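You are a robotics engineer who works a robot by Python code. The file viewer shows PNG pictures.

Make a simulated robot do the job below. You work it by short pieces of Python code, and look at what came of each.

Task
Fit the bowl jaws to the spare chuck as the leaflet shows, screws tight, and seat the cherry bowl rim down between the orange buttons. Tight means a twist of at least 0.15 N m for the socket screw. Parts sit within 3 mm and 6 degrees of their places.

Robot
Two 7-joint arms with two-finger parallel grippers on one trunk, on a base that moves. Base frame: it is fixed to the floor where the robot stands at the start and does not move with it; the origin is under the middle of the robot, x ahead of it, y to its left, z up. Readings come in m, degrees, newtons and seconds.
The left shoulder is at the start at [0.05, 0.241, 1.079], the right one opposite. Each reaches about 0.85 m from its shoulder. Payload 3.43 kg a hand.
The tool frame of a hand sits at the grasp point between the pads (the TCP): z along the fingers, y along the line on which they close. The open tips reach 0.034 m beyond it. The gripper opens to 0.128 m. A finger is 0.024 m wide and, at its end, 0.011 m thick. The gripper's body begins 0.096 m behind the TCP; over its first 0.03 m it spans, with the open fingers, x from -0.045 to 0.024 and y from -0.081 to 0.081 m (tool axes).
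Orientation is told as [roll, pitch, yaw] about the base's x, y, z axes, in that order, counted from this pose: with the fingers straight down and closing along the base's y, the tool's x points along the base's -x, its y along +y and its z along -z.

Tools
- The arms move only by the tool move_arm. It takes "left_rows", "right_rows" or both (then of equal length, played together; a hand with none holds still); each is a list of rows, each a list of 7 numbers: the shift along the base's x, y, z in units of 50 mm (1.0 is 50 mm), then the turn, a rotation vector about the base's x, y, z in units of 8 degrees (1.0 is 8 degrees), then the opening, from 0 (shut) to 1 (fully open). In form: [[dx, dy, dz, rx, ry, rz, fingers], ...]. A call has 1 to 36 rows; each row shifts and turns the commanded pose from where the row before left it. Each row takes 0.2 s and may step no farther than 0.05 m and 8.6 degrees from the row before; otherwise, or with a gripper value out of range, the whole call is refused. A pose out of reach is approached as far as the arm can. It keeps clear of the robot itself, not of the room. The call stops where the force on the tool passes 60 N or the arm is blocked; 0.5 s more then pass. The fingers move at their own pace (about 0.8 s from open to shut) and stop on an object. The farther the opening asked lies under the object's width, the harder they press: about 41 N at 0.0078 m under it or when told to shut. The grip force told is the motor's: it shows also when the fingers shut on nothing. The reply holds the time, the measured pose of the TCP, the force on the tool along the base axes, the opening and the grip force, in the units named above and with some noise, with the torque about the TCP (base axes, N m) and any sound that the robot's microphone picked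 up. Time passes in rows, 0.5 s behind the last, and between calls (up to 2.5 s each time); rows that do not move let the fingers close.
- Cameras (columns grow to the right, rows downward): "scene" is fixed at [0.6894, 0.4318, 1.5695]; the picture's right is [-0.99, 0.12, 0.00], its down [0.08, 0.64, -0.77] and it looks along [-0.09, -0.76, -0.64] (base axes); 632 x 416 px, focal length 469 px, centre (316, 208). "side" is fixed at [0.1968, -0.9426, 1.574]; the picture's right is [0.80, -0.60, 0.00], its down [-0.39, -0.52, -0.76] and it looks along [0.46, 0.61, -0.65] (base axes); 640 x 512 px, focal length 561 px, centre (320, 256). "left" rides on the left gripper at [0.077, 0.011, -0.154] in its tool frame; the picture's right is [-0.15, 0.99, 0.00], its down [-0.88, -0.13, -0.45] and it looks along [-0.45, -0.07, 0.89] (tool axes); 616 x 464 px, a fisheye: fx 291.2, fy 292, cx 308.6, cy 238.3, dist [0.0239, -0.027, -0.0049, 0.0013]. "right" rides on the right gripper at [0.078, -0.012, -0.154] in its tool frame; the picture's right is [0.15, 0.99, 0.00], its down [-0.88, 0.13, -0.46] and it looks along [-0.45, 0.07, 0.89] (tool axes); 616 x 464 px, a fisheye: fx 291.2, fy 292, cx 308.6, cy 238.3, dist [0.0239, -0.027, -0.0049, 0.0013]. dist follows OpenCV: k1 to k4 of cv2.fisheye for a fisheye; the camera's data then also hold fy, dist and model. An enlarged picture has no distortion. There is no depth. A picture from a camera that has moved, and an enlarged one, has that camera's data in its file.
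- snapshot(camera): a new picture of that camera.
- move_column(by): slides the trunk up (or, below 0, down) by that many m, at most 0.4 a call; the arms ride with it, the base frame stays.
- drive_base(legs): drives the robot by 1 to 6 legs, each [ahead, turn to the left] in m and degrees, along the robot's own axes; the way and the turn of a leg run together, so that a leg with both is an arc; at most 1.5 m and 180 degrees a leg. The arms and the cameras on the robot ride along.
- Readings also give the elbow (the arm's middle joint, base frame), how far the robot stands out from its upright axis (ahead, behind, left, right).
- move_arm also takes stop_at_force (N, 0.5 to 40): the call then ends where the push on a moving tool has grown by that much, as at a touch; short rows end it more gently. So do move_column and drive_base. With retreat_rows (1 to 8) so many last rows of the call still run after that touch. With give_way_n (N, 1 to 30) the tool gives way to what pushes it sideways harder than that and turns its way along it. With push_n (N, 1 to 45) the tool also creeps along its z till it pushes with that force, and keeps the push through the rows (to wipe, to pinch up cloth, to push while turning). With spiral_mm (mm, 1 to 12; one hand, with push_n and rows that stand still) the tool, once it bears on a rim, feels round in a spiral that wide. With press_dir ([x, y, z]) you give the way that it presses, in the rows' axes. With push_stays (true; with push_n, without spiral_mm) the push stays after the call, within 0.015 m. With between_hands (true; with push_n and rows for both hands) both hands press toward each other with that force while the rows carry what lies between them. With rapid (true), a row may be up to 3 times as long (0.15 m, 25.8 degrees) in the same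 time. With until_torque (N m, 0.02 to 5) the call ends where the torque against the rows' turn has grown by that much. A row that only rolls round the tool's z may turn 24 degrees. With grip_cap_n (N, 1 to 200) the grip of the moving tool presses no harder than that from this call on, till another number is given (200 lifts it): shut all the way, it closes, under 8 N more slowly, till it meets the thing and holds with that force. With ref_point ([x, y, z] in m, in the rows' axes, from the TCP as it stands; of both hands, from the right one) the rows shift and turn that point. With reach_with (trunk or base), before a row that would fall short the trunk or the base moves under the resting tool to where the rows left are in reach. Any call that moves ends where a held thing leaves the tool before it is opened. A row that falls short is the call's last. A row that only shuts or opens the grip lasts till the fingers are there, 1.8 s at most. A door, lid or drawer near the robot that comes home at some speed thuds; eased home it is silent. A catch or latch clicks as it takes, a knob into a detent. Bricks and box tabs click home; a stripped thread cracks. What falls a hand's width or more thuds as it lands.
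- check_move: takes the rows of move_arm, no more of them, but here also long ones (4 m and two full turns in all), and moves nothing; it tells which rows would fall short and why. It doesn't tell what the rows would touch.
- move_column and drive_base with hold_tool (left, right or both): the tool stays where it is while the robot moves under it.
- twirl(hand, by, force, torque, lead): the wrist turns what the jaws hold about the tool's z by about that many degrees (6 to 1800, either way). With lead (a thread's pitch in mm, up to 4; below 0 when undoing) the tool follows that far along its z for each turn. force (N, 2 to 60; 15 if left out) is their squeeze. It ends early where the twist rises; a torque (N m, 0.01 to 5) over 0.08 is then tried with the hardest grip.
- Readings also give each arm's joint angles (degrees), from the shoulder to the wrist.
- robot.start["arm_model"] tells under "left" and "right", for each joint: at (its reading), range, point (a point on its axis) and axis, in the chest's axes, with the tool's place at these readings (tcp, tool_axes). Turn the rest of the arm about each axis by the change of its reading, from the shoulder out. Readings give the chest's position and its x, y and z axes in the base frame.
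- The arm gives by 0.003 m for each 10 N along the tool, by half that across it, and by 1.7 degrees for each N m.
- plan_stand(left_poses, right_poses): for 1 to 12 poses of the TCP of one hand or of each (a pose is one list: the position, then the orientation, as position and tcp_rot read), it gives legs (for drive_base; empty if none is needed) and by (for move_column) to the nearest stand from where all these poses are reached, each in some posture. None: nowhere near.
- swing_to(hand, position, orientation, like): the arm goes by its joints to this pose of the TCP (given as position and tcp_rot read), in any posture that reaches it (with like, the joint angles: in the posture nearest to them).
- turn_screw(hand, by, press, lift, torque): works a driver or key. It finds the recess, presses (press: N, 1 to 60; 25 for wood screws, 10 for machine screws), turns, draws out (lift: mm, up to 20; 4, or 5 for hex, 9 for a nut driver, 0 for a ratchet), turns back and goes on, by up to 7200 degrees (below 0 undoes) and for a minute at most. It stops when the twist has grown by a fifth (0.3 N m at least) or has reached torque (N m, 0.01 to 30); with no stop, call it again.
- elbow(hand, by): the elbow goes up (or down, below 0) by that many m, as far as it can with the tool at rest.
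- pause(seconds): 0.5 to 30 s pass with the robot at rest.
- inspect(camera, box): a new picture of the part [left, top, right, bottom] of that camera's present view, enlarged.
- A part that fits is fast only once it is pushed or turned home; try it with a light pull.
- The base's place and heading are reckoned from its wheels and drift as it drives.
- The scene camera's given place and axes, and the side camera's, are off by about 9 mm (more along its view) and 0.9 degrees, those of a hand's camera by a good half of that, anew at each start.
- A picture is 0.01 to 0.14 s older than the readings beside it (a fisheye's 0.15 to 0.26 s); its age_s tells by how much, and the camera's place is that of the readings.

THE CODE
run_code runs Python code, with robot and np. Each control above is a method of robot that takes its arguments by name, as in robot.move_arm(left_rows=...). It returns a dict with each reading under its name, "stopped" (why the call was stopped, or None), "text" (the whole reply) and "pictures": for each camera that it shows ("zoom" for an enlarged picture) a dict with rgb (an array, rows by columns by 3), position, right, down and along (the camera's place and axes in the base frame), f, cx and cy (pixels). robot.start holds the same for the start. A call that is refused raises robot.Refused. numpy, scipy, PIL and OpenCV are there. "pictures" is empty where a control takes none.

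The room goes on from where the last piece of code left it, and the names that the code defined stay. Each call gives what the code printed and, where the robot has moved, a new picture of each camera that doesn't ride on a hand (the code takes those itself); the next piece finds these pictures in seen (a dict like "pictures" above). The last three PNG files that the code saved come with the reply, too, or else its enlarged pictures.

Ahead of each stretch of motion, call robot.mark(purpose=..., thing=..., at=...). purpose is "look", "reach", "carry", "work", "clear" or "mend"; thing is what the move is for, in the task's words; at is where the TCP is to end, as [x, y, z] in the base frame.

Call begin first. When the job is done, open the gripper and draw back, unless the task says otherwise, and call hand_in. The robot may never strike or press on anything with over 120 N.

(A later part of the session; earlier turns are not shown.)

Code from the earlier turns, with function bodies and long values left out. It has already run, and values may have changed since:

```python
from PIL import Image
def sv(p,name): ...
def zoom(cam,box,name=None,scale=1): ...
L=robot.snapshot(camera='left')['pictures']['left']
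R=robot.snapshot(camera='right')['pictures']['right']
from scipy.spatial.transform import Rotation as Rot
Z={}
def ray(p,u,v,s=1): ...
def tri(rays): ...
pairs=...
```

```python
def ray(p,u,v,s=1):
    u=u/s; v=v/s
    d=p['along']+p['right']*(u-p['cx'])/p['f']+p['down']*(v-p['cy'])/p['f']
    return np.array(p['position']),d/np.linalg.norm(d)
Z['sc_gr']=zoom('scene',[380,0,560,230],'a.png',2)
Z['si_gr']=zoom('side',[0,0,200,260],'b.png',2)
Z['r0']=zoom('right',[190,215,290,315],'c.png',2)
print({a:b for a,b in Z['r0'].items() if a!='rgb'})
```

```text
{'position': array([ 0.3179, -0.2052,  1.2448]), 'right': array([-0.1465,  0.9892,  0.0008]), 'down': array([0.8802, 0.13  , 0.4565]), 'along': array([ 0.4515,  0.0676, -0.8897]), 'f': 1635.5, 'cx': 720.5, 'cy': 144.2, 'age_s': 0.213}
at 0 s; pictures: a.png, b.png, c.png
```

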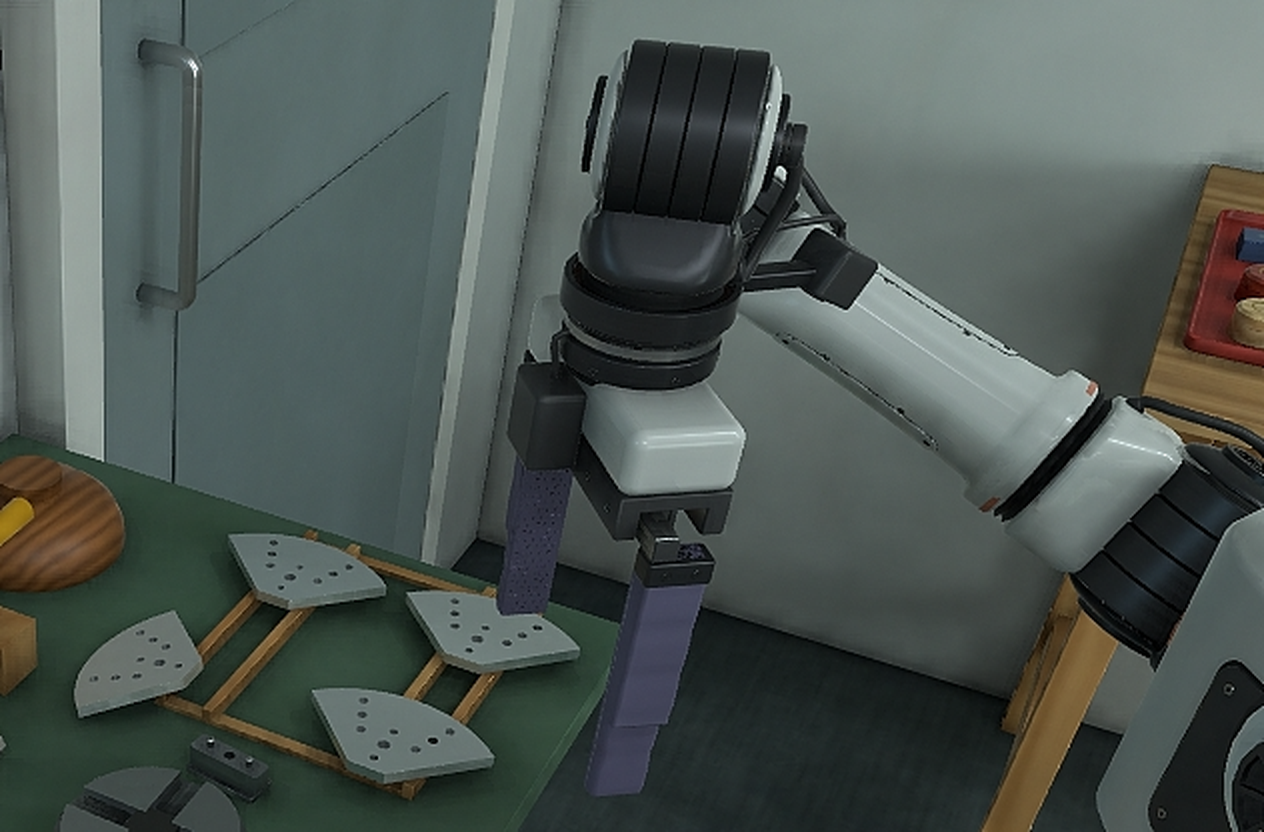

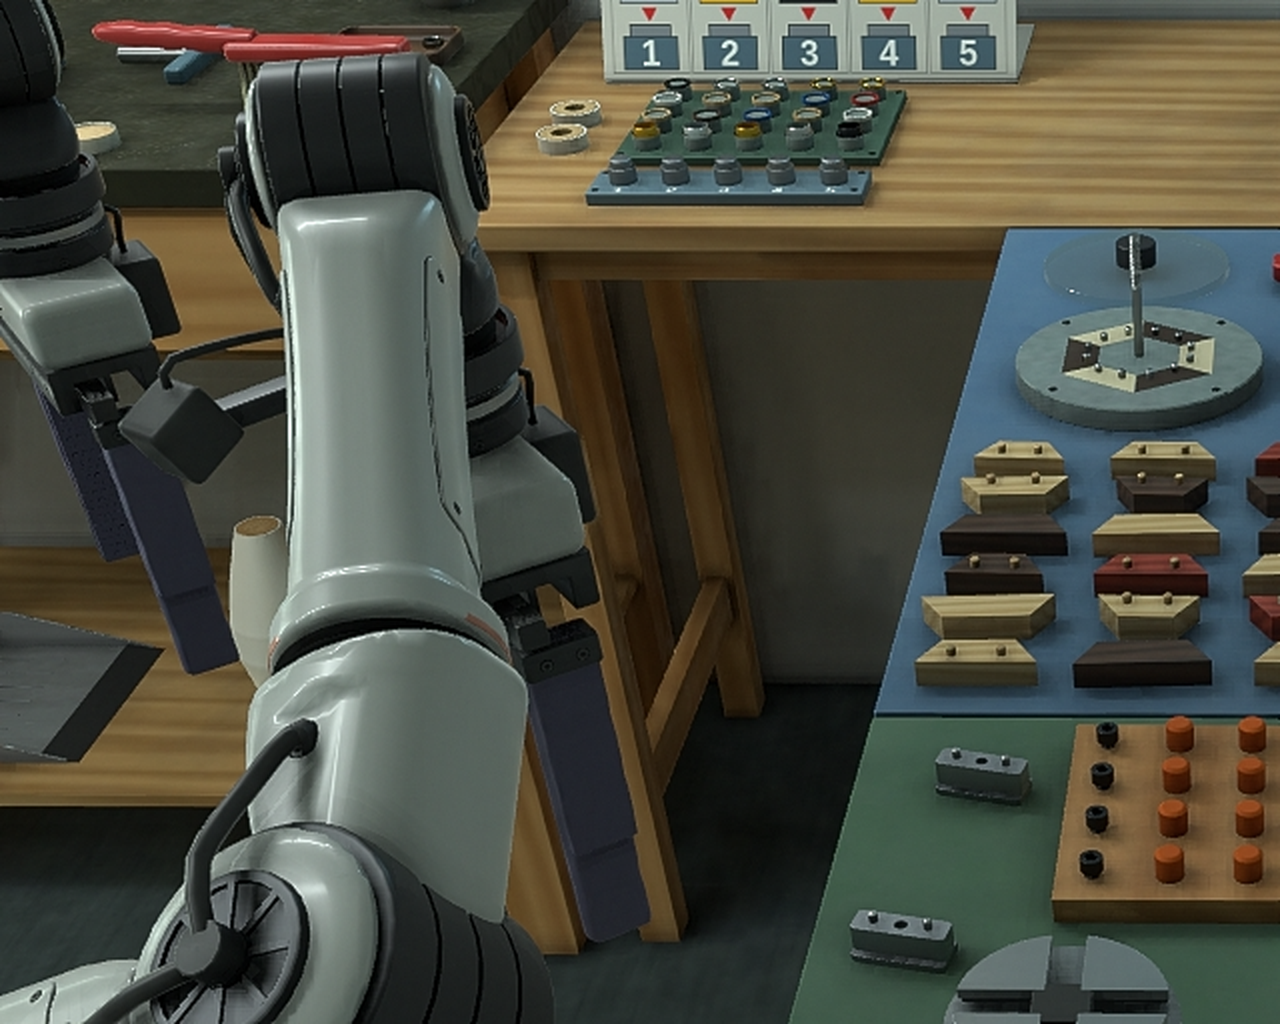

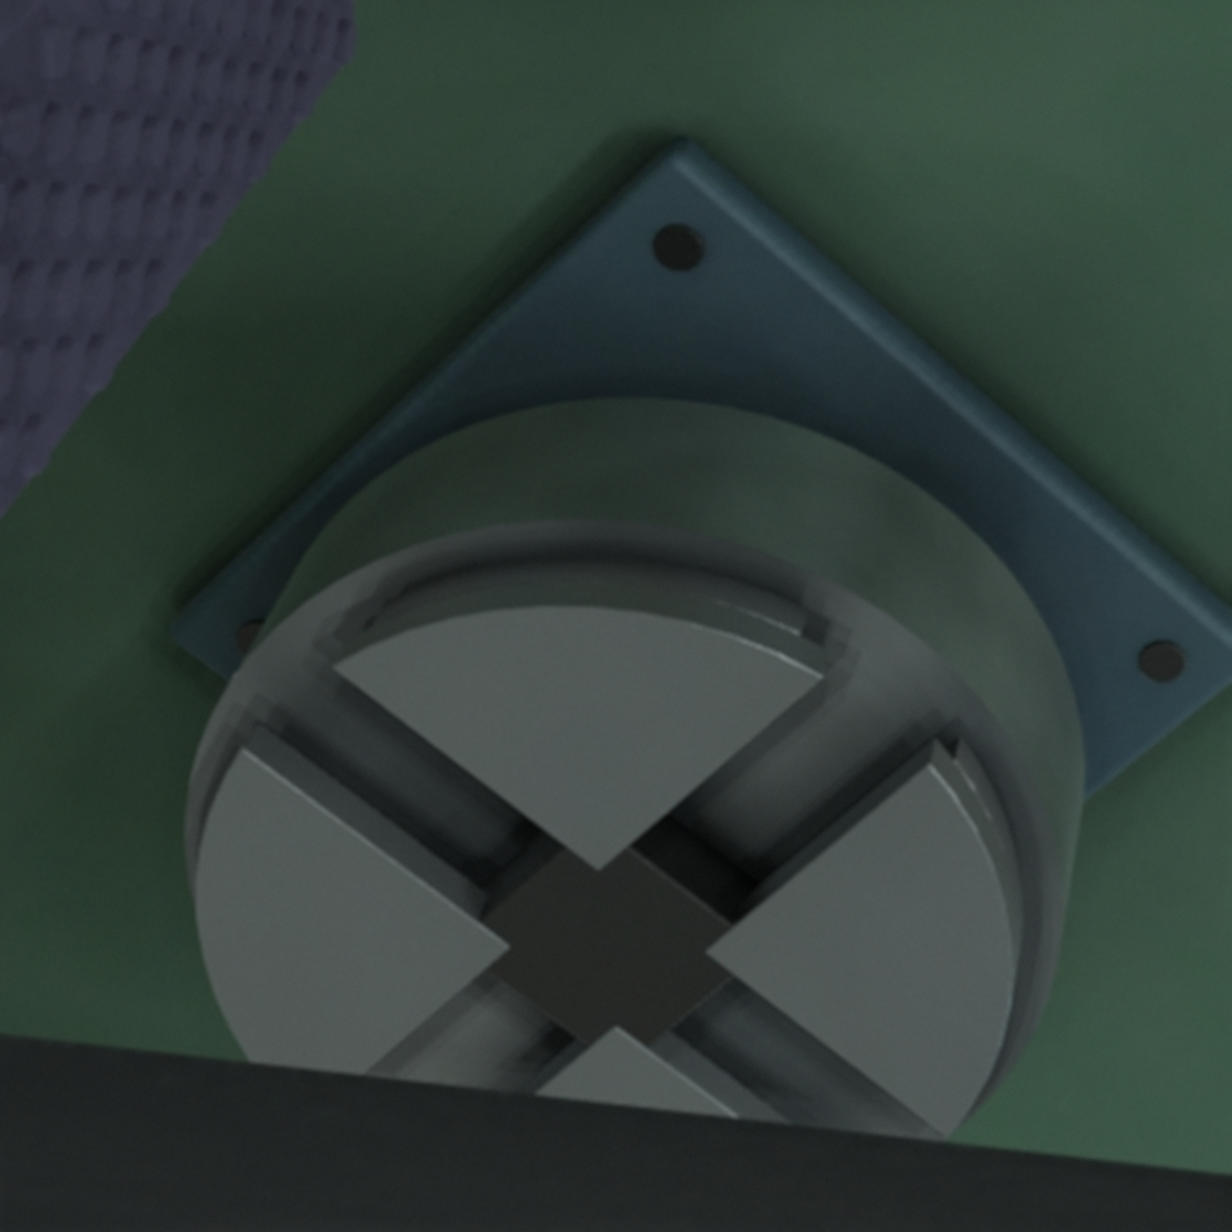

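```python
S0=robot.start['pictures']
def onz(p,u,v,z,s=1):
    o,d=ray(p,u,v,s); return o+d*(z-o[2])/d[2]
TH=np.radians(-37.3)
U=np.array([np.cos(TH),np.sin(TH),0]); W=np.array([-np.sin(TH),np.cos(TH),0]); K=np.array([0,0,1.])
def tf(x): return np.array([x@U,x@W,x[2]])
sc,si=S0['scene'],S0['side']
for k,obs in pairs.items():
    x,e=tri([ray(Z[n],u,v,2) for n,u,v in obs]); print(k,tf(x),np.round(e[0]*2000,1))
print('table corners')
for uv in [(221,182),(133,510),(530,490),(468,270)]: print(tf(onz(si,*uv,0.842)))
print(tf(onz(sc,287,120,0.843)),tf(onz(sc,454,178,0.843)))
print('leaflet')
for a,b in [((220,90),(465,194)),((42,194),(428,79)),((284,207),(358,316)),((150,337),(350,184))]:
    x,e=tri([ray(sc,*a),ray(si,*b)]); print(tf(x),e)
print('leaf base',tf(onz(Z['si_key'],893,443,0.845,2)))
print('far slide',[tf(onz(Z['si_key'],*uv,0.866,2)) for uv in [(869,551),(798,523),(945,577)]])
print('key ends')
for a,b in [((94,300),(276,142)),((213,199),(311,450))]:
    x,e=tri([ray(Z['sc_pl'],*a,2),ray(Z['si_key'],*b,2)]); print(tf(x),e)
Z['si_bowl']=zoom('side',[385,365,510,480],'a.png',2)
Z['sc_bowl']=zoom('scene',[255,120,325,195],'b.png',2)
Z['si_wall']=zoom('side',[330,50,640,512],'c.png',2)
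```

```text
bolt_a [0.5875 0.0964 0.8511] 1.3
sl1_hole [0.5361 0.2715 0.8593] 1.3
sl2_hole [0.5633 0.4268 0.8568] 0.6
sl3_hole [0.6518 0.0061 0.8647] 0.6
plA [ 0.5714 -0.054   0.8655] 2.7
plB [ 0.5614 -0.19    0.8675] 3.9
plC [ 0.7061 -0.1915  0.8686] 1.0
plD [ 0.7387 -0.0569  0.865 ] 1.4
plD1 [ 0.7239 -0.0569  0.8678] 0.5
plD2 [ 0.7726 -0.0265  0.8577] 2.0
plD3 [ 0.7715 -0.0883  0.859 ] 1.2
c1 [0.6422 0.1498 0.9181] 0.7
c2 [0.6249 0.1497 0.9179] 0.1
c3 [0.6245 0.1323 0.9181] 0.0
c4 [0.6417 0.1321 0.9182] 0.3
scr1 [0.6339 0.3208 0.8673] 1.4
scr4 [0.6356 0.4492 0.8653] 2.0
keyhole [ 0.8428 -0.0117  0.8861] 4.0
blk1 [0.6134 0.2989 0.8552] 0.1
blk1b [0.6134 0.2995 0.8391] 0.5
blk2 [0.7386 0.2981 0.856 ] 3.0
blk3 [0.7409 0.4709 0.8532] 4.2
blk4 [0.6155 0.4715 0.8524] 1.5
table corners
[0.4881 0.4949 0.842 ]
[ 0.4808 -0.2887  0.842 ]
[ 1.0097 -0.2594  0.842 ]
[1.0133 0.1845 0.842 ]
[ 1.0199 -0.3032  0.843 ] [ 0.4783 -0.2711  0.843 ]
leaflet
[0.9408 0.0565 1.1104] [np.float64(0.0038855101866877816), np.float64(0.0038855101866879303)]
[0.9484 0.4809 1.1074] [np.float64(0.006152512194904549), np.float64(0.006152512194904359)]
[0.7924 0.0564 0.8467] [np.float64(2.5876627389230273e-05), np.float64(2.587662738906489e-05)]
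[0.796  0.4842 0.8458] [np.float64(0.002456220037017476), np.float64(0.002456220037017539)]
leaf base [0.9817 0.0566 0.845 ]
far slide [array([0.9641, 0.0077, 0.866 ]), array([0.9514, 0.015 , 0.866 ]), array([0.9777, 0.0009, 0.866 ])]
key ends
[0.8427 0.0287 0.9575] [np.float64(0.0015660526665586924), np.float64(0.0015660526665587965)]
[ 0.8418 -0.051   0.9584] [np.float64(0.002045754021580315), np.float64(0.002045754021580133)]
at 0 s; pictures: a.png, b.png, c.png
```

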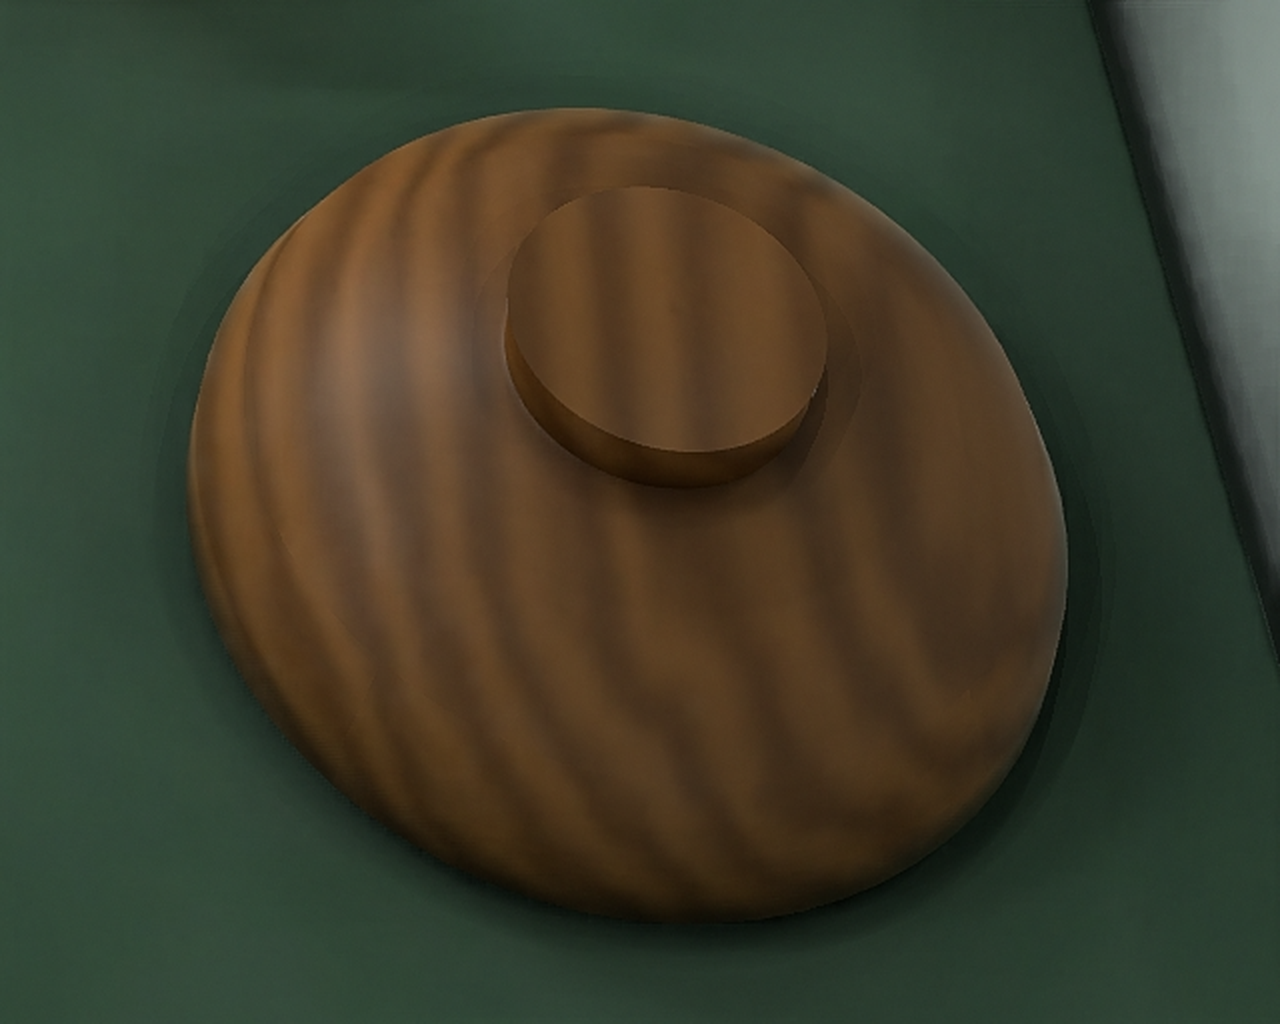

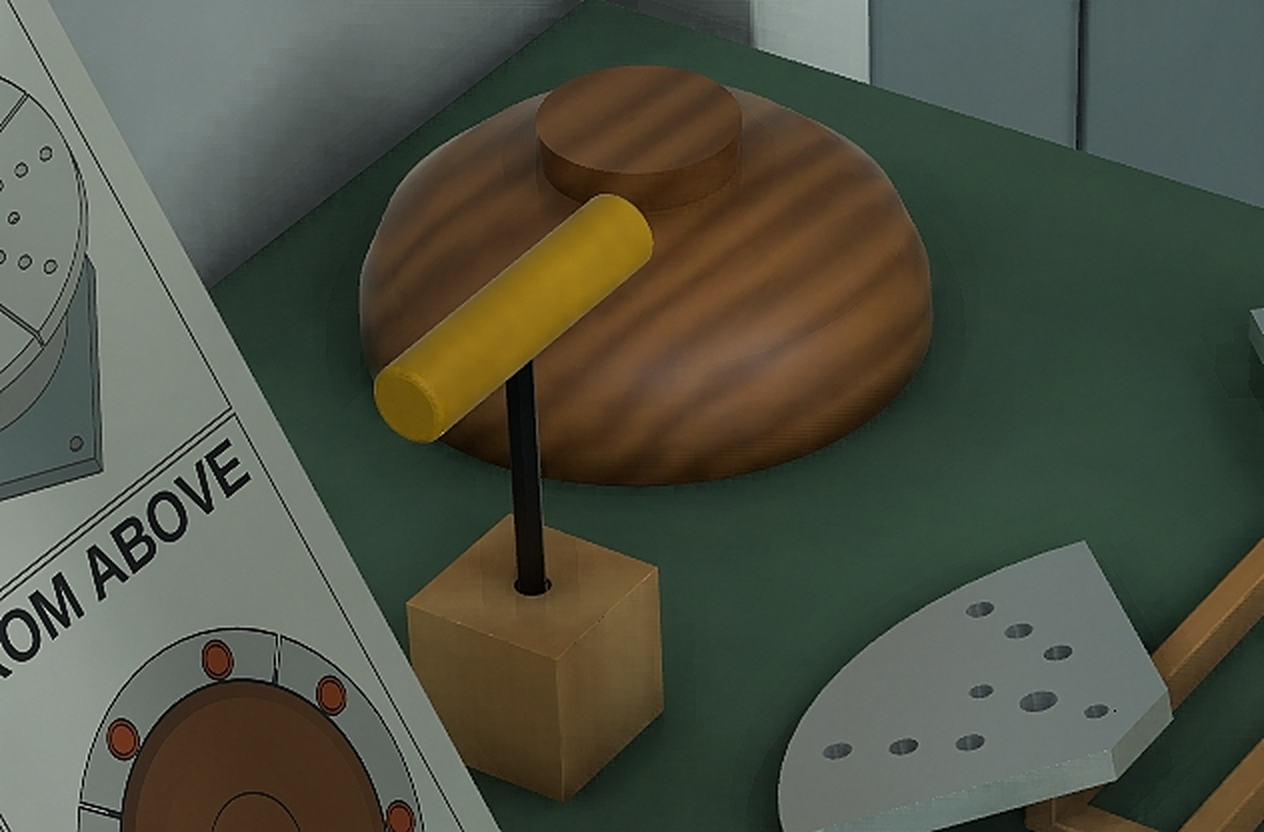

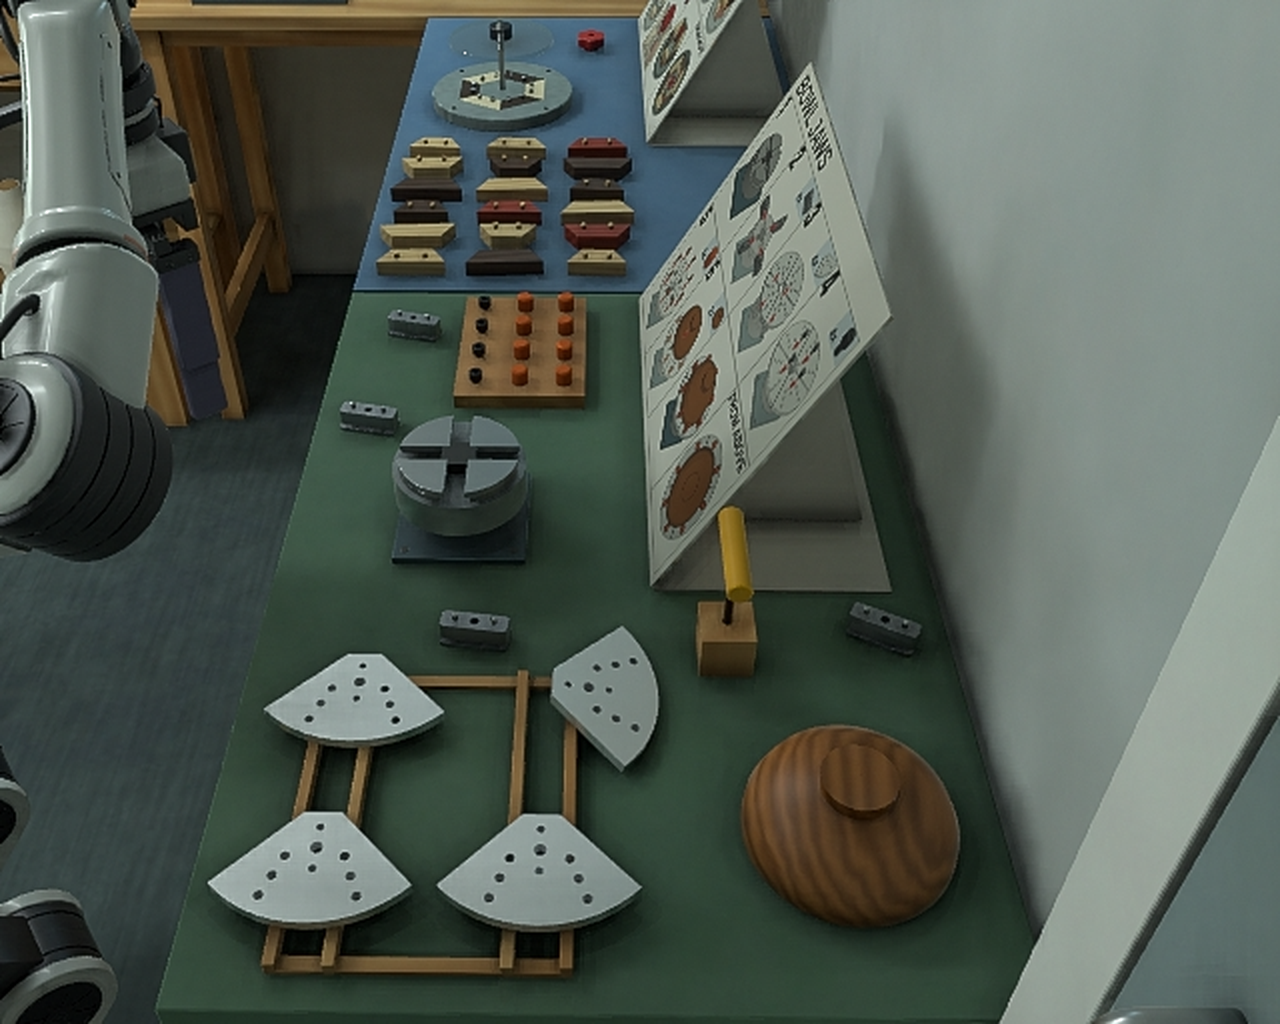

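```python
r=robot.snapshot(camera='right'); print(r.keys()); print(r['text'])
for i in range(4):
    r=robot.pause(seconds=0.5); print(r['t'],r['right_position'],r['right_tcp_rot'],r['left_position'],r['left_tcp_rot'],r['right_ft_force'],r['right_finger_gap'],r['robot x, y, heading'],r['chest position'],r['right_joint angles'])
    p=robot.snapshot(camera='right')['pictures']['right']; print('   ',p['position'],p['along'])
print(r['text'])
```

```text
dict_keys(['stopped', 'text', 'taken', 'pictures'])
taken
0.5 [0.3939, -0.194, 1.0917] [0.0, 0.0, 0.1] [0.3397, 0.1525, 1.0601] [-0.1, 0.1, 0.0] [-0.3, -0.7, 0.4] 0.128 [0.0026, 0.001, -0.0] [0.0005, -0.0008, 1.079] [116.4, 41.2, -77.5, 98.6, -63.6, 115.2, -114.4]
    [ 0.3179 -0.2052  1.2448] [ 0.4514  0.0677 -0.8897]
1.0 [0.394, -0.194, 1.0917] [0.0, 0.0, 0.1] [0.3397, 0.1525, 1.0601] [-0.1, 0.1, 0.0] [-0.2, -0.1, 0.8] 0.128 [0.0026, 0.001, -0.0] [0.0005, -0.0008, 1.0791] [116.4, 41.2, -77.5, 98.6, -63.6, 115.2, -114.4]
    [ 0.3179 -0.2052  1.2448] [ 0.4515  0.0676 -0.8897]
1.5 [0.394, -0.194, 1.0917] [0.0, 0.0, 0.1] [0.3396, 0.1525, 1.0601] [-0.1, 0.2, 0.0] [0.1, -0.1, 0.5] 0.128 [0.0026, 0.001, -0.0] [0.0005, -0.0008, 1.079] [116.4, 41.2, -77.5, 98.6, -63.6, 115.2, -114.4]
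    [ 0.3179 -0.2052  1.2448] [ 0.4515  0.0676 -0.8897]
2.0 [0.394, -0.194, 1.0917] [0.0, 0.0, 0.1] [0.3396, 0.1524, 1.0601] [-0.1, 0.1, 0.0] [-0.3, 0.4, -0.4] 0.128 [0.0026, 0.001, -0.0] [0.0005, -0.0008, 1.0791] [116.4, 41.2, -77.5, 98.6, -63.6, 115.2, -114.4]
    [ 0.3179 -0.2051  1.2448] [ 0.4515  0.0676 -0.8897]
t: 2.0
left_position: [0.3396, 0.1524, 1.0601]
left_tcp_rot: [-0.1, 0.1, 0.0]
left_ft_force: [0.1, 0.2, 0.3]
left_mean force: [0.04, 0.18, 0.07]
left_torque: [0.0, 0.01, -0.01]
left_finger_gap: 0.1281
left_grasp_force: 0.0
left_joint angles: [106.8, 37.9, -65.8, 112.3, -62.2, 115.2, -96.3]
left_elbow: [0.2917, 0.4146, 1.1644]
right_position: [0.394, -0.194, 1.0917]
right_tcp_rot: [0.0, 0.0, 0.1]
right_ft_force: [-0.3, 0.4, -0.4]
right_mean force: [0.37, -0.14, -0.04]
right_torque: [-0.02, -0.03, -0.02]
right_finger_gap: 0.128
right_grasp_force: 0.1
right_joint angles: [116.4, 41.2, -77.5, 98.6, -63.6, 115.2, -114.4]
right_elbow: [0.2671, -0.4319, 1.1904]
trunk travel left (down, up): [-0.25, 0.151]
robot x, y, heading: [0.0026, 0.001, -0.0]
stands out: [0.44, 0.28, 0.485, 0.498]
chest position: [0.0005, -0.0008, 1.0791]
chest axes: [[1.0, 0.0, 0.0], [0.0, 1.0, 0.0], [0.0, 0.0, 1.0]]
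at 2 s; pictures: scene, side
```

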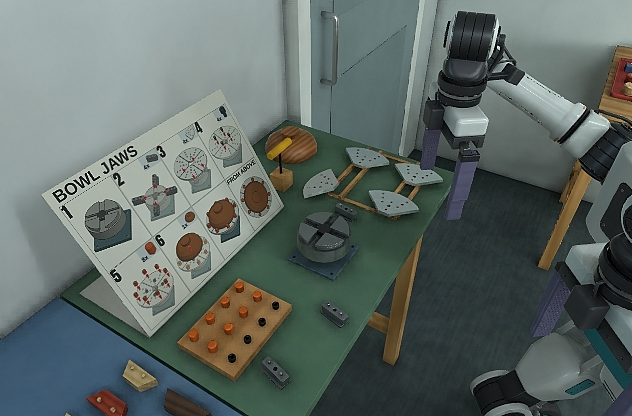

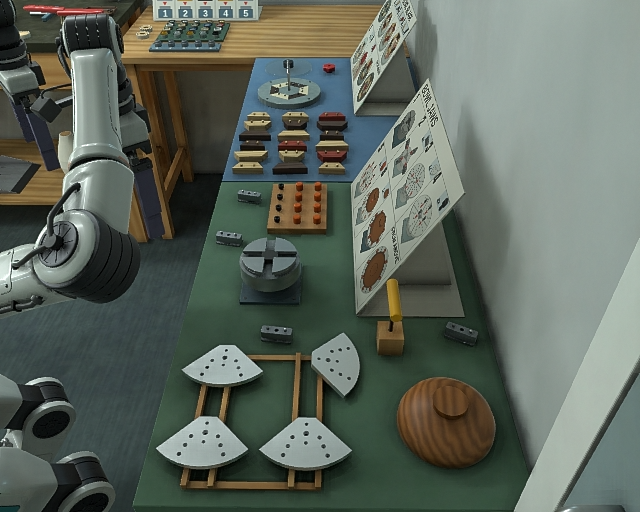

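```python
Z['sc_base']=zoom('scene',[340,200,632,416],'a.png',2)
Z['si_base']=zoom('side',[0,250,260,512],'b.png',1.5)
R=robot.snapshot(camera='right')['pictures']['right']
Image.fromarray(R['rgb']).resize((1232,928),Image.LANCZOS).save('c.png')
print('leg',tf(onz(sc,391,362,0.0)))
```

```text
leg [ 0.5394 -0.2185  0.    ]
at 2 s; pictures: a.png, b.png, c.png
```

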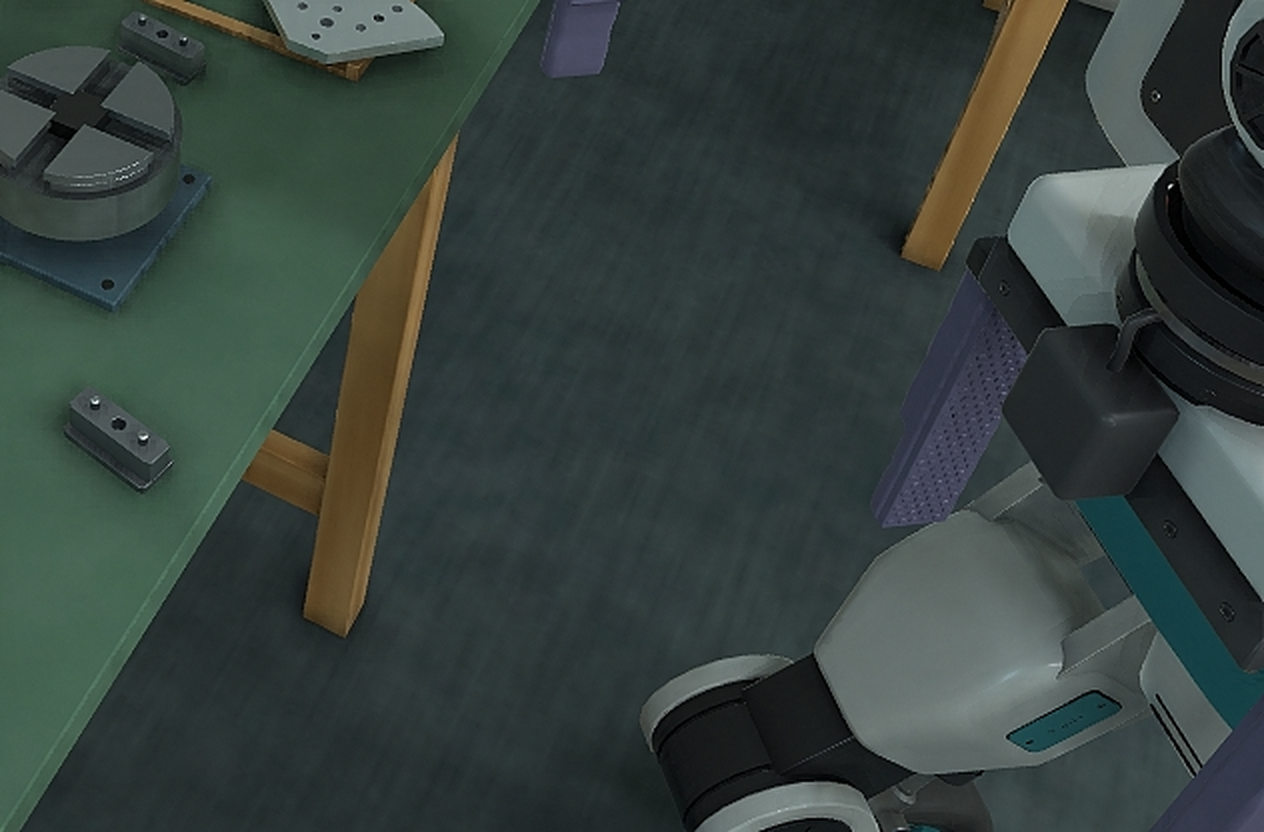

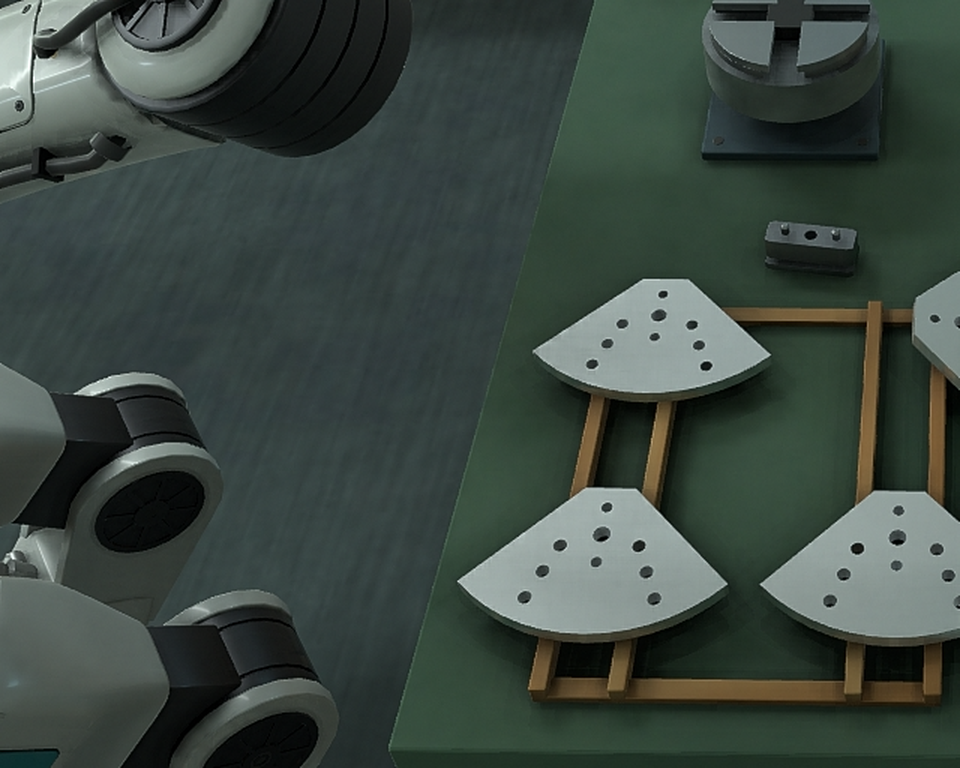

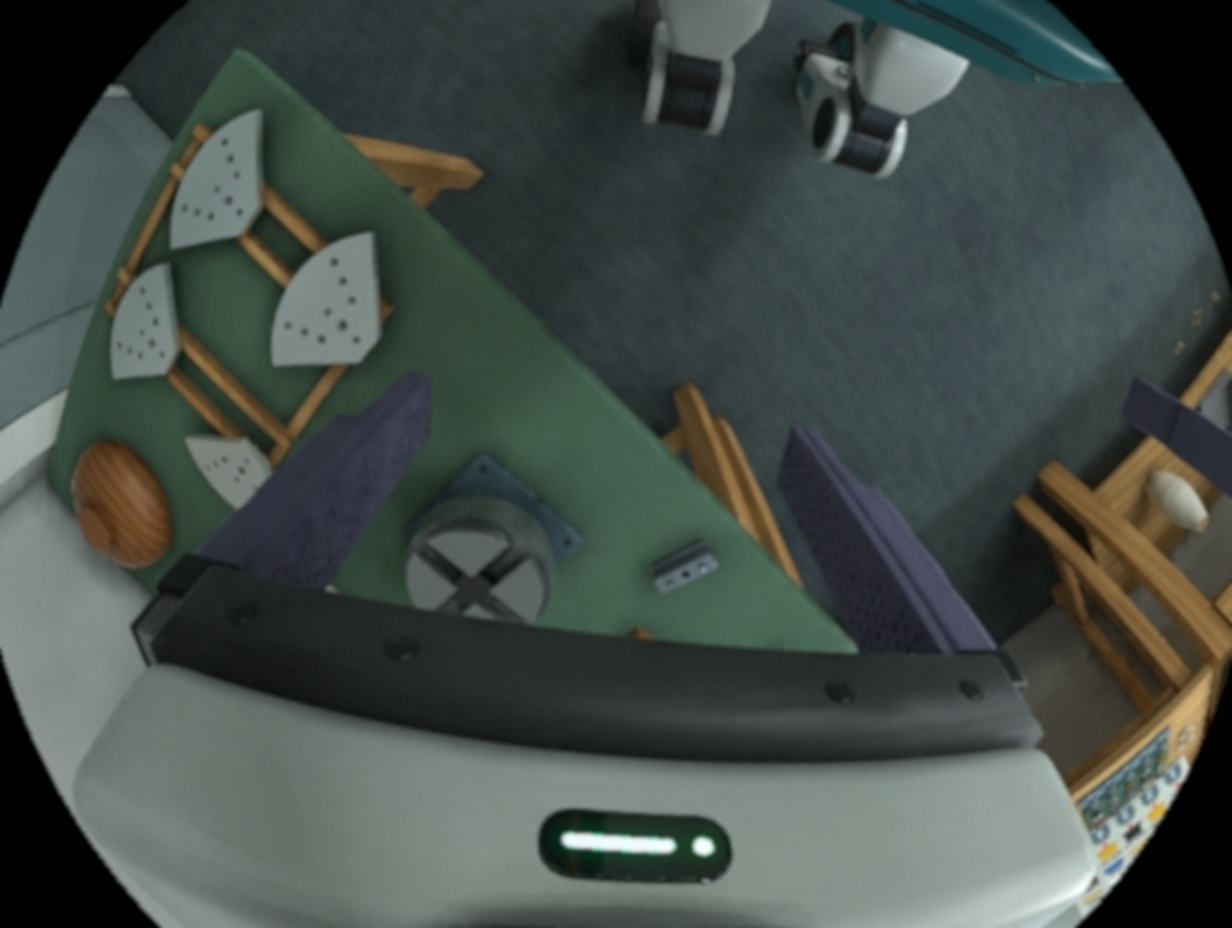

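```python
def fray(p,u,v):
    Km=np.array([[p['f'],0,p['cx']],[0,p['fy'],p['cy']],[0,0,1]])
    xd=(u-p['cx'])/p['f']; yd=(v-p['cy'])/p['fy']; td=np.hypot(xd,yd); k=p['dist']; t=td
    for _ in range(30):
        t=td/(1+k[0]*t**2+k[1]*t**4+k[2]*t**6+k[3]*t**8)
    d=p['along']*np.cos(t)+np.sin(t)*(p['right']*xd+p['down']*yd)/max(td,1e-9)
    return np.array(p['position']),d
def atz(r,z): o,d=r; return o+d*(z-o[2])/d[2]
for uv in [(440,10),(470,25),(510,41),(550,41)]:
    print('R',uv,[atz(fray(R,*uv),z) for z in (1.0,0.9,0.82)])
for uv in [(60,57),(100,55),(150,42),(200,25),(245,5)]:
    print('L',uv,[atz(fray(L,*uv),z) for z in (1.0,0.9,0.82)])
print('kneeR',tri([fray(R,343,65),fray(L,200,92)]))
print('kneeL',tri([fray(R,430,85),fray(L,290,75)]))
def wp(u,w,z): return (U*u+W*w+K*z)
yaw=-37.3
Lp=[list(wp(0.536,0.27,0.875))+[0,0,yaw],list(wp(0.72,0.45,0.89))+[0,0,yaw],list(wp(0.634,0.22,0.96))+[0,0,yaw],list(wp(0.634,0.06,0.97))+[0,0,yaw]]
Rp=[list(wp(0.955,0.0,0.875))+[0,-25,yaw],list(wp(0.90,-0.14,0.93))+[0,0,yaw],list(wp(0.56,-0.2,0.89))+[0,0,yaw],list(wp(0.634,0.14,0.96))+[0,0,yaw]]
r=robot.plan_stand(left_poses=Lp,right_poses=Rp); print(r['text'])
```

```text
R (440, 10) [array([ 0.2108, -0.1079,  1.    ]), array([ 0.167 , -0.0682,  0.9   ]), array([ 0.132 , -0.0365,  0.82  ])]
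R (470, 25) [array([ 0.2136, -0.077 ,  1.    ]), array([ 0.1709, -0.0246,  0.9   ]), array([0.1368, 0.0172, 0.82  ])]
R (510, 41) [array([ 0.2092, -0.0299,  1.    ]), array([0.1648, 0.0416, 0.9   ]), array([0.1293, 0.0989, 0.82  ])]
R (550, 41) [array([0.1783, 0.0279, 1.    ]), array([0.1213, 0.123 , 0.9   ]), array([0.0757, 0.1991, 0.82  ])]
L (60, 57) [array([ 0.1523, -0.0514,  1.    ]), array([ 0.1006, -0.1522,  0.9   ]), array([ 0.0592, -0.2329,  0.82  ])]
L (100, 55) [array([0.1769, 0.0016, 1.    ]), array([ 0.1367, -0.0745,  0.9   ]), array([ 0.1045, -0.1354,  0.82  ])]
L (150, 42) [array([0.1874, 0.053 , 1.    ]), array([0.1521, 0.001 , 0.9   ]), array([ 0.1238, -0.0407,  0.82  ])]
L (200, 25) [array([0.1886, 0.0959, 1.    ]), array([0.1539, 0.0638, 0.9   ]), array([0.1261, 0.0381, 0.82  ])]
L (245, 5) [array([0.1823, 0.1309, 1.    ]), array([0.1446, 0.1152, 0.9   ]), array([0.1144, 0.1026, 0.82  ])]
kneeR (array([ 0.1918, -0.1266,  0.4043]), [np.float64(0.012641759360642817), np.float64(0.012641843000067793)])
kneeL (array([0.1958, 0.1267, 0.421 ]), [np.float64(0.0072948091174493265), np.float64(0.007294371551339188)])
legs: [[0.0, -14.0], [0.3092, 0.0], [0.0, -16.0]]
by: -0.1
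at 2 s; pictures: scene, side
```

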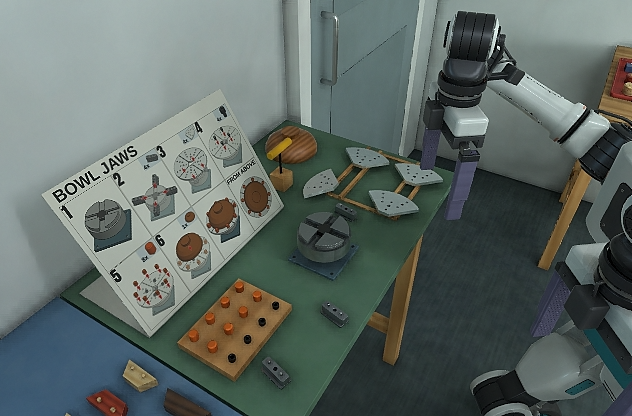

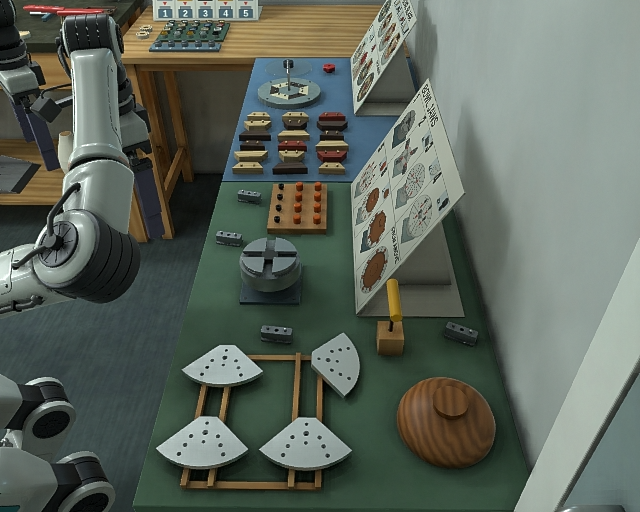

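```python
AM=robot.start['arm_model']
R0=np.diag([-1.,1,-1])
def rotm(rpy): return Rot.from_euler('xyz',rpy,degrees=True).as_matrix()@R0
def rpy_of(Rm): return Rot.from_matrix(Rm@R0.T).as_euler('xyz',degrees=True)
def Rz(a): return Rot.from_euler('z',a,degrees=True).as_matrix()
def Rax(ax,a): ax=np.array(ax,float); return Rot.from_rotvec(ax/np.linalg.norm(ax)*np.radians(a)).as_matrix()
def fk(hand,q,full=False):
    m=AM[hand]; Rm=np.eye(3); t=np.zeros(3); pts=[]
    for i in range(7):
        p=np.array(m['point'][i]); pts.append(Rm@p+t)
        Ri=Rax(m['axis'][i],q[i]-m['at'][i])
        t=t+Rm@(p-Ri@p); Rm=Rm@Ri
    out=(Rm@np.array(m['tcp'])+t, Rm@np.array(m['tool_axes']).T)
    return out+(np.array(pts),) if full else out
for h in AM:
    P=np.array(AM[h]['point']); print(h,np.linalg.norm(P[3]-P[1]),np.linalg.norm(P[5]-P[3]))
    q=np.array(AM[h]['at']); 
    for e in (2,10,20,40,144):
        q[3]=e; print(e,np.linalg.norm(fk(h,q,True)[2][5]-P[1]))
ST=robot.start
def cur(hand,st=None):
    st=st or ST
    return np.array(st[hand+'_position']),rotm(st[hand+'_tcp_rot'])
def chk(hand,pos,Rm,via_yaw=None):
    p0,R0_=cur(hand)
    rv=Rot.from_matrix(Rm@R0_.T).as_rotvec(degrees=True)
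    rows=[list((pos-p0)/0.05)+list(rv/8)+[0.3]]
    return robot.check_move(**{hand+'_rows':rows})
def torobot(stand,u,w,z,yaw):
    su,sw,sh=stand
    p=Rz(-sh)@np.array([u-su,w-sw,z]); return p,Rz(yaw-sh)@R0
stand=(0.29,0.12,5)
for nm,h,u,w,z,yaw in [('S1','left',0.536,0.2715,0.885,-12),('S2','left',0.563,0.427,0.885,-14),('S3','right',0.652,0.006,0.885,-10),('N','left',0.545,0.141,0.955,0),('N','right',0.545,0.141,0.955,0),('B','right',0.561,-0.21,0.89,0),('A','right',0.571,-0.07,0.89,0),('bowl','right',0.9,-0.14,0.925,0)]:
    r=chk(h,*torobot(stand,u,w,z,yaw)); print(nm,h,r['text'])
```

```text
left 0.31072771038322283 0.30064354308715824
2 0.61067124018258
10 0.6112240408791788
20 0.6077296880680395
40 0.5869311254160808
144 0.22666697401125296
right 0.31062741347150935 0.30070746582018876
2 0.6106297517452672
10 0.6111900079439111
20 0.6077051663971872
40 0.5869259854210823
144 0.2267467507040296
S1 left every row is in reach
S2 left every row is in reach
S3 right every row is in reach
N left every row is in reach
N right every row is in reach
B right every row is in reach
A right right hand would fall short: row 1 (row 1: joint 4 at its end (1 is at the shoulder); short by 0.01 m and 0.0 degrees; the last pose is in reach with the trunk moved by -0.05 m; with reach_with the robot looks for a place from which the rows are in reach)
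bowl right every row is in reach
at 2 s; pictures: scene, side
```

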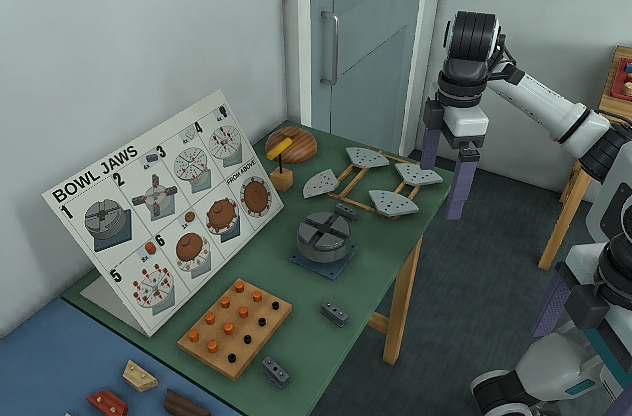

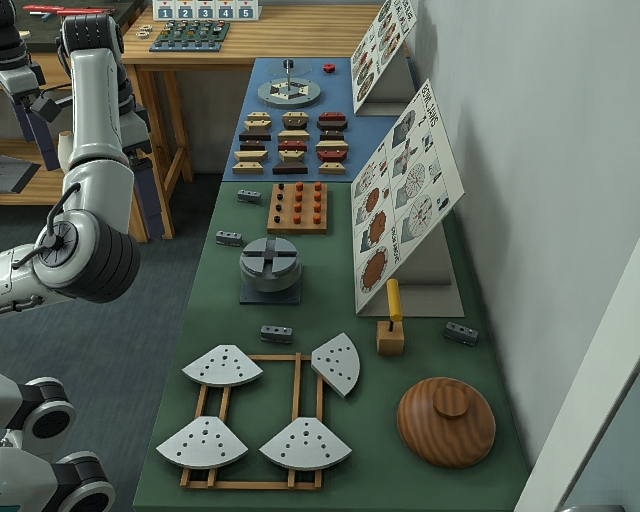

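```python
p=Z['si_pl']
pts={'pin_in':(898,604),'scr':(896,655),'pin_out':(893,708),'a1':(820,676),'a2':(794,724),'a3':(768,775),'b1':(970,678),'b2':(991,727),'b3':(1014,777),'fl1':(851,567),'fl2':(948,569),'co1':(636,744),'co2':(1150,749),'arc':(890,843)}
Q={k:tf(onz(p,*v,0.8686,2)) for k,v in pts.items()}
for k in Q: print(k,(Q[k]-Q['scr'])*1000)
p=Z['si_ch']
for k,v in {'o1':(332,353),'o2':(319,424),'o3':(551,595),'o4':(663,595),'o5':(939,426),'o6':(945,358),'o7':(710,200),'o8':(607,200),'c1':(691,355),'c3':(574,425)}.items():
    print(k,(tf(onz(p,*v,0.9181,2))-[0.6333,0.141,0])*1000)
for k,v in {'blkA':(574,447),'blkB':(678,447),'blkC':(588,337),'blkL':(546,410),'blkR':(722,405)}.items():
    print(k,[(tf(onz(p,*v,z,2))-[0.6333,0.141,0])[:2]*1000 for z in (0.917,0.9175)])
for k,v in {'h':(170,167),'p1':(91,158),'p2':(248,180),'e1':(25,172),'e2':(34,179),'e3':(296,211),'e4':(306,205),'e5':(319,167),'e6':(309,160),'e7':(60,127),'e8':(47,130)}.items():
    print(k,(tf(onz(p,*v,0.8593,2))-[0.5361,0.2715,0])*1000)
```

```text
pin_in [ 0.1815 14.833   0.    ]
scr [0. 0. 0.]
pin_out [ -0.4152 -14.981    0.    ]
a1 [-19.1536  -6.0639   0.    ]
a2 [-25.1127 -19.5179   0.    ]
a3 [-30.8757 -33.4343   0.    ]
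b1 [18.9201 -6.478   0.    ]
b2 [ 24.2391 -20.1479   0.    ]
b3 [ 29.9119 -33.7279   0.    ]
fl1 [-12.3586  25.8103   0.    ]
fl2 [13.0231 25.3101  0.    ]
co1 [-64.2204 -25.1683   0.    ]
co2 [ 63.8012 -26.0195   0.    ]
arc [ -0.294  -51.2597   0.    ]
o1 [-48.8384   8.7983 918.1   ]
o2 [-49.0005  -8.6181 918.1   ]
o3 [ -9.0932 -48.6039 918.1   ]
o4 [  8.0404 -48.5352 918.1   ]
o5 [ 48.8284  -8.7101 918.1   ]
o6 [ 49.1842   7.9496 918.1   ]
o7 [  9.0968  48.1626 918.1   ]
o8 [ -7.8462  48.0947 918.1   ]
c1 [  8.5749   8.5315 918.1   ]
c3 [ -8.7523  -8.6989 918.1   ]
blkA [array([ -8.5024, -12.7298]), array([ -8.424 , -13.3073])]
blkB [array([  7.8634, -12.6643]), array([  7.9293, -13.2418])]
blkC [array([-8.4039, 14.2648]), array([-8.3256, 13.6668])]
blkL [array([-13.6518,  -3.792 ]), array([-13.5695,  -4.3763])]
blkR [array([14.1563, -2.4607]), array([14.2174, -3.046 ])]
h [  0.6369   0.2808 859.3   ]
p1 [-13.9721   2.8409 859.3   ]
p2 [ 15.1525  -3.4277 859.3   ]
e1 [-25.3073  -1.2741 859.3   ]
e2 [-23.3938  -3.2931 859.3   ]
e3 [ 24.7933 -12.2959 859.3   ]
e4 [ 26.3906 -10.5738 859.3   ]
e5 [ 27.5131   0.3884 859.3   ]
e6 [ 25.4829   2.4163 859.3   ]
e7 [-20.8538  11.903  859.3   ]
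e8 [-23.0909  11.0097 859.3   ]
at 2 s; pictures: none, as the robot has not moved
```

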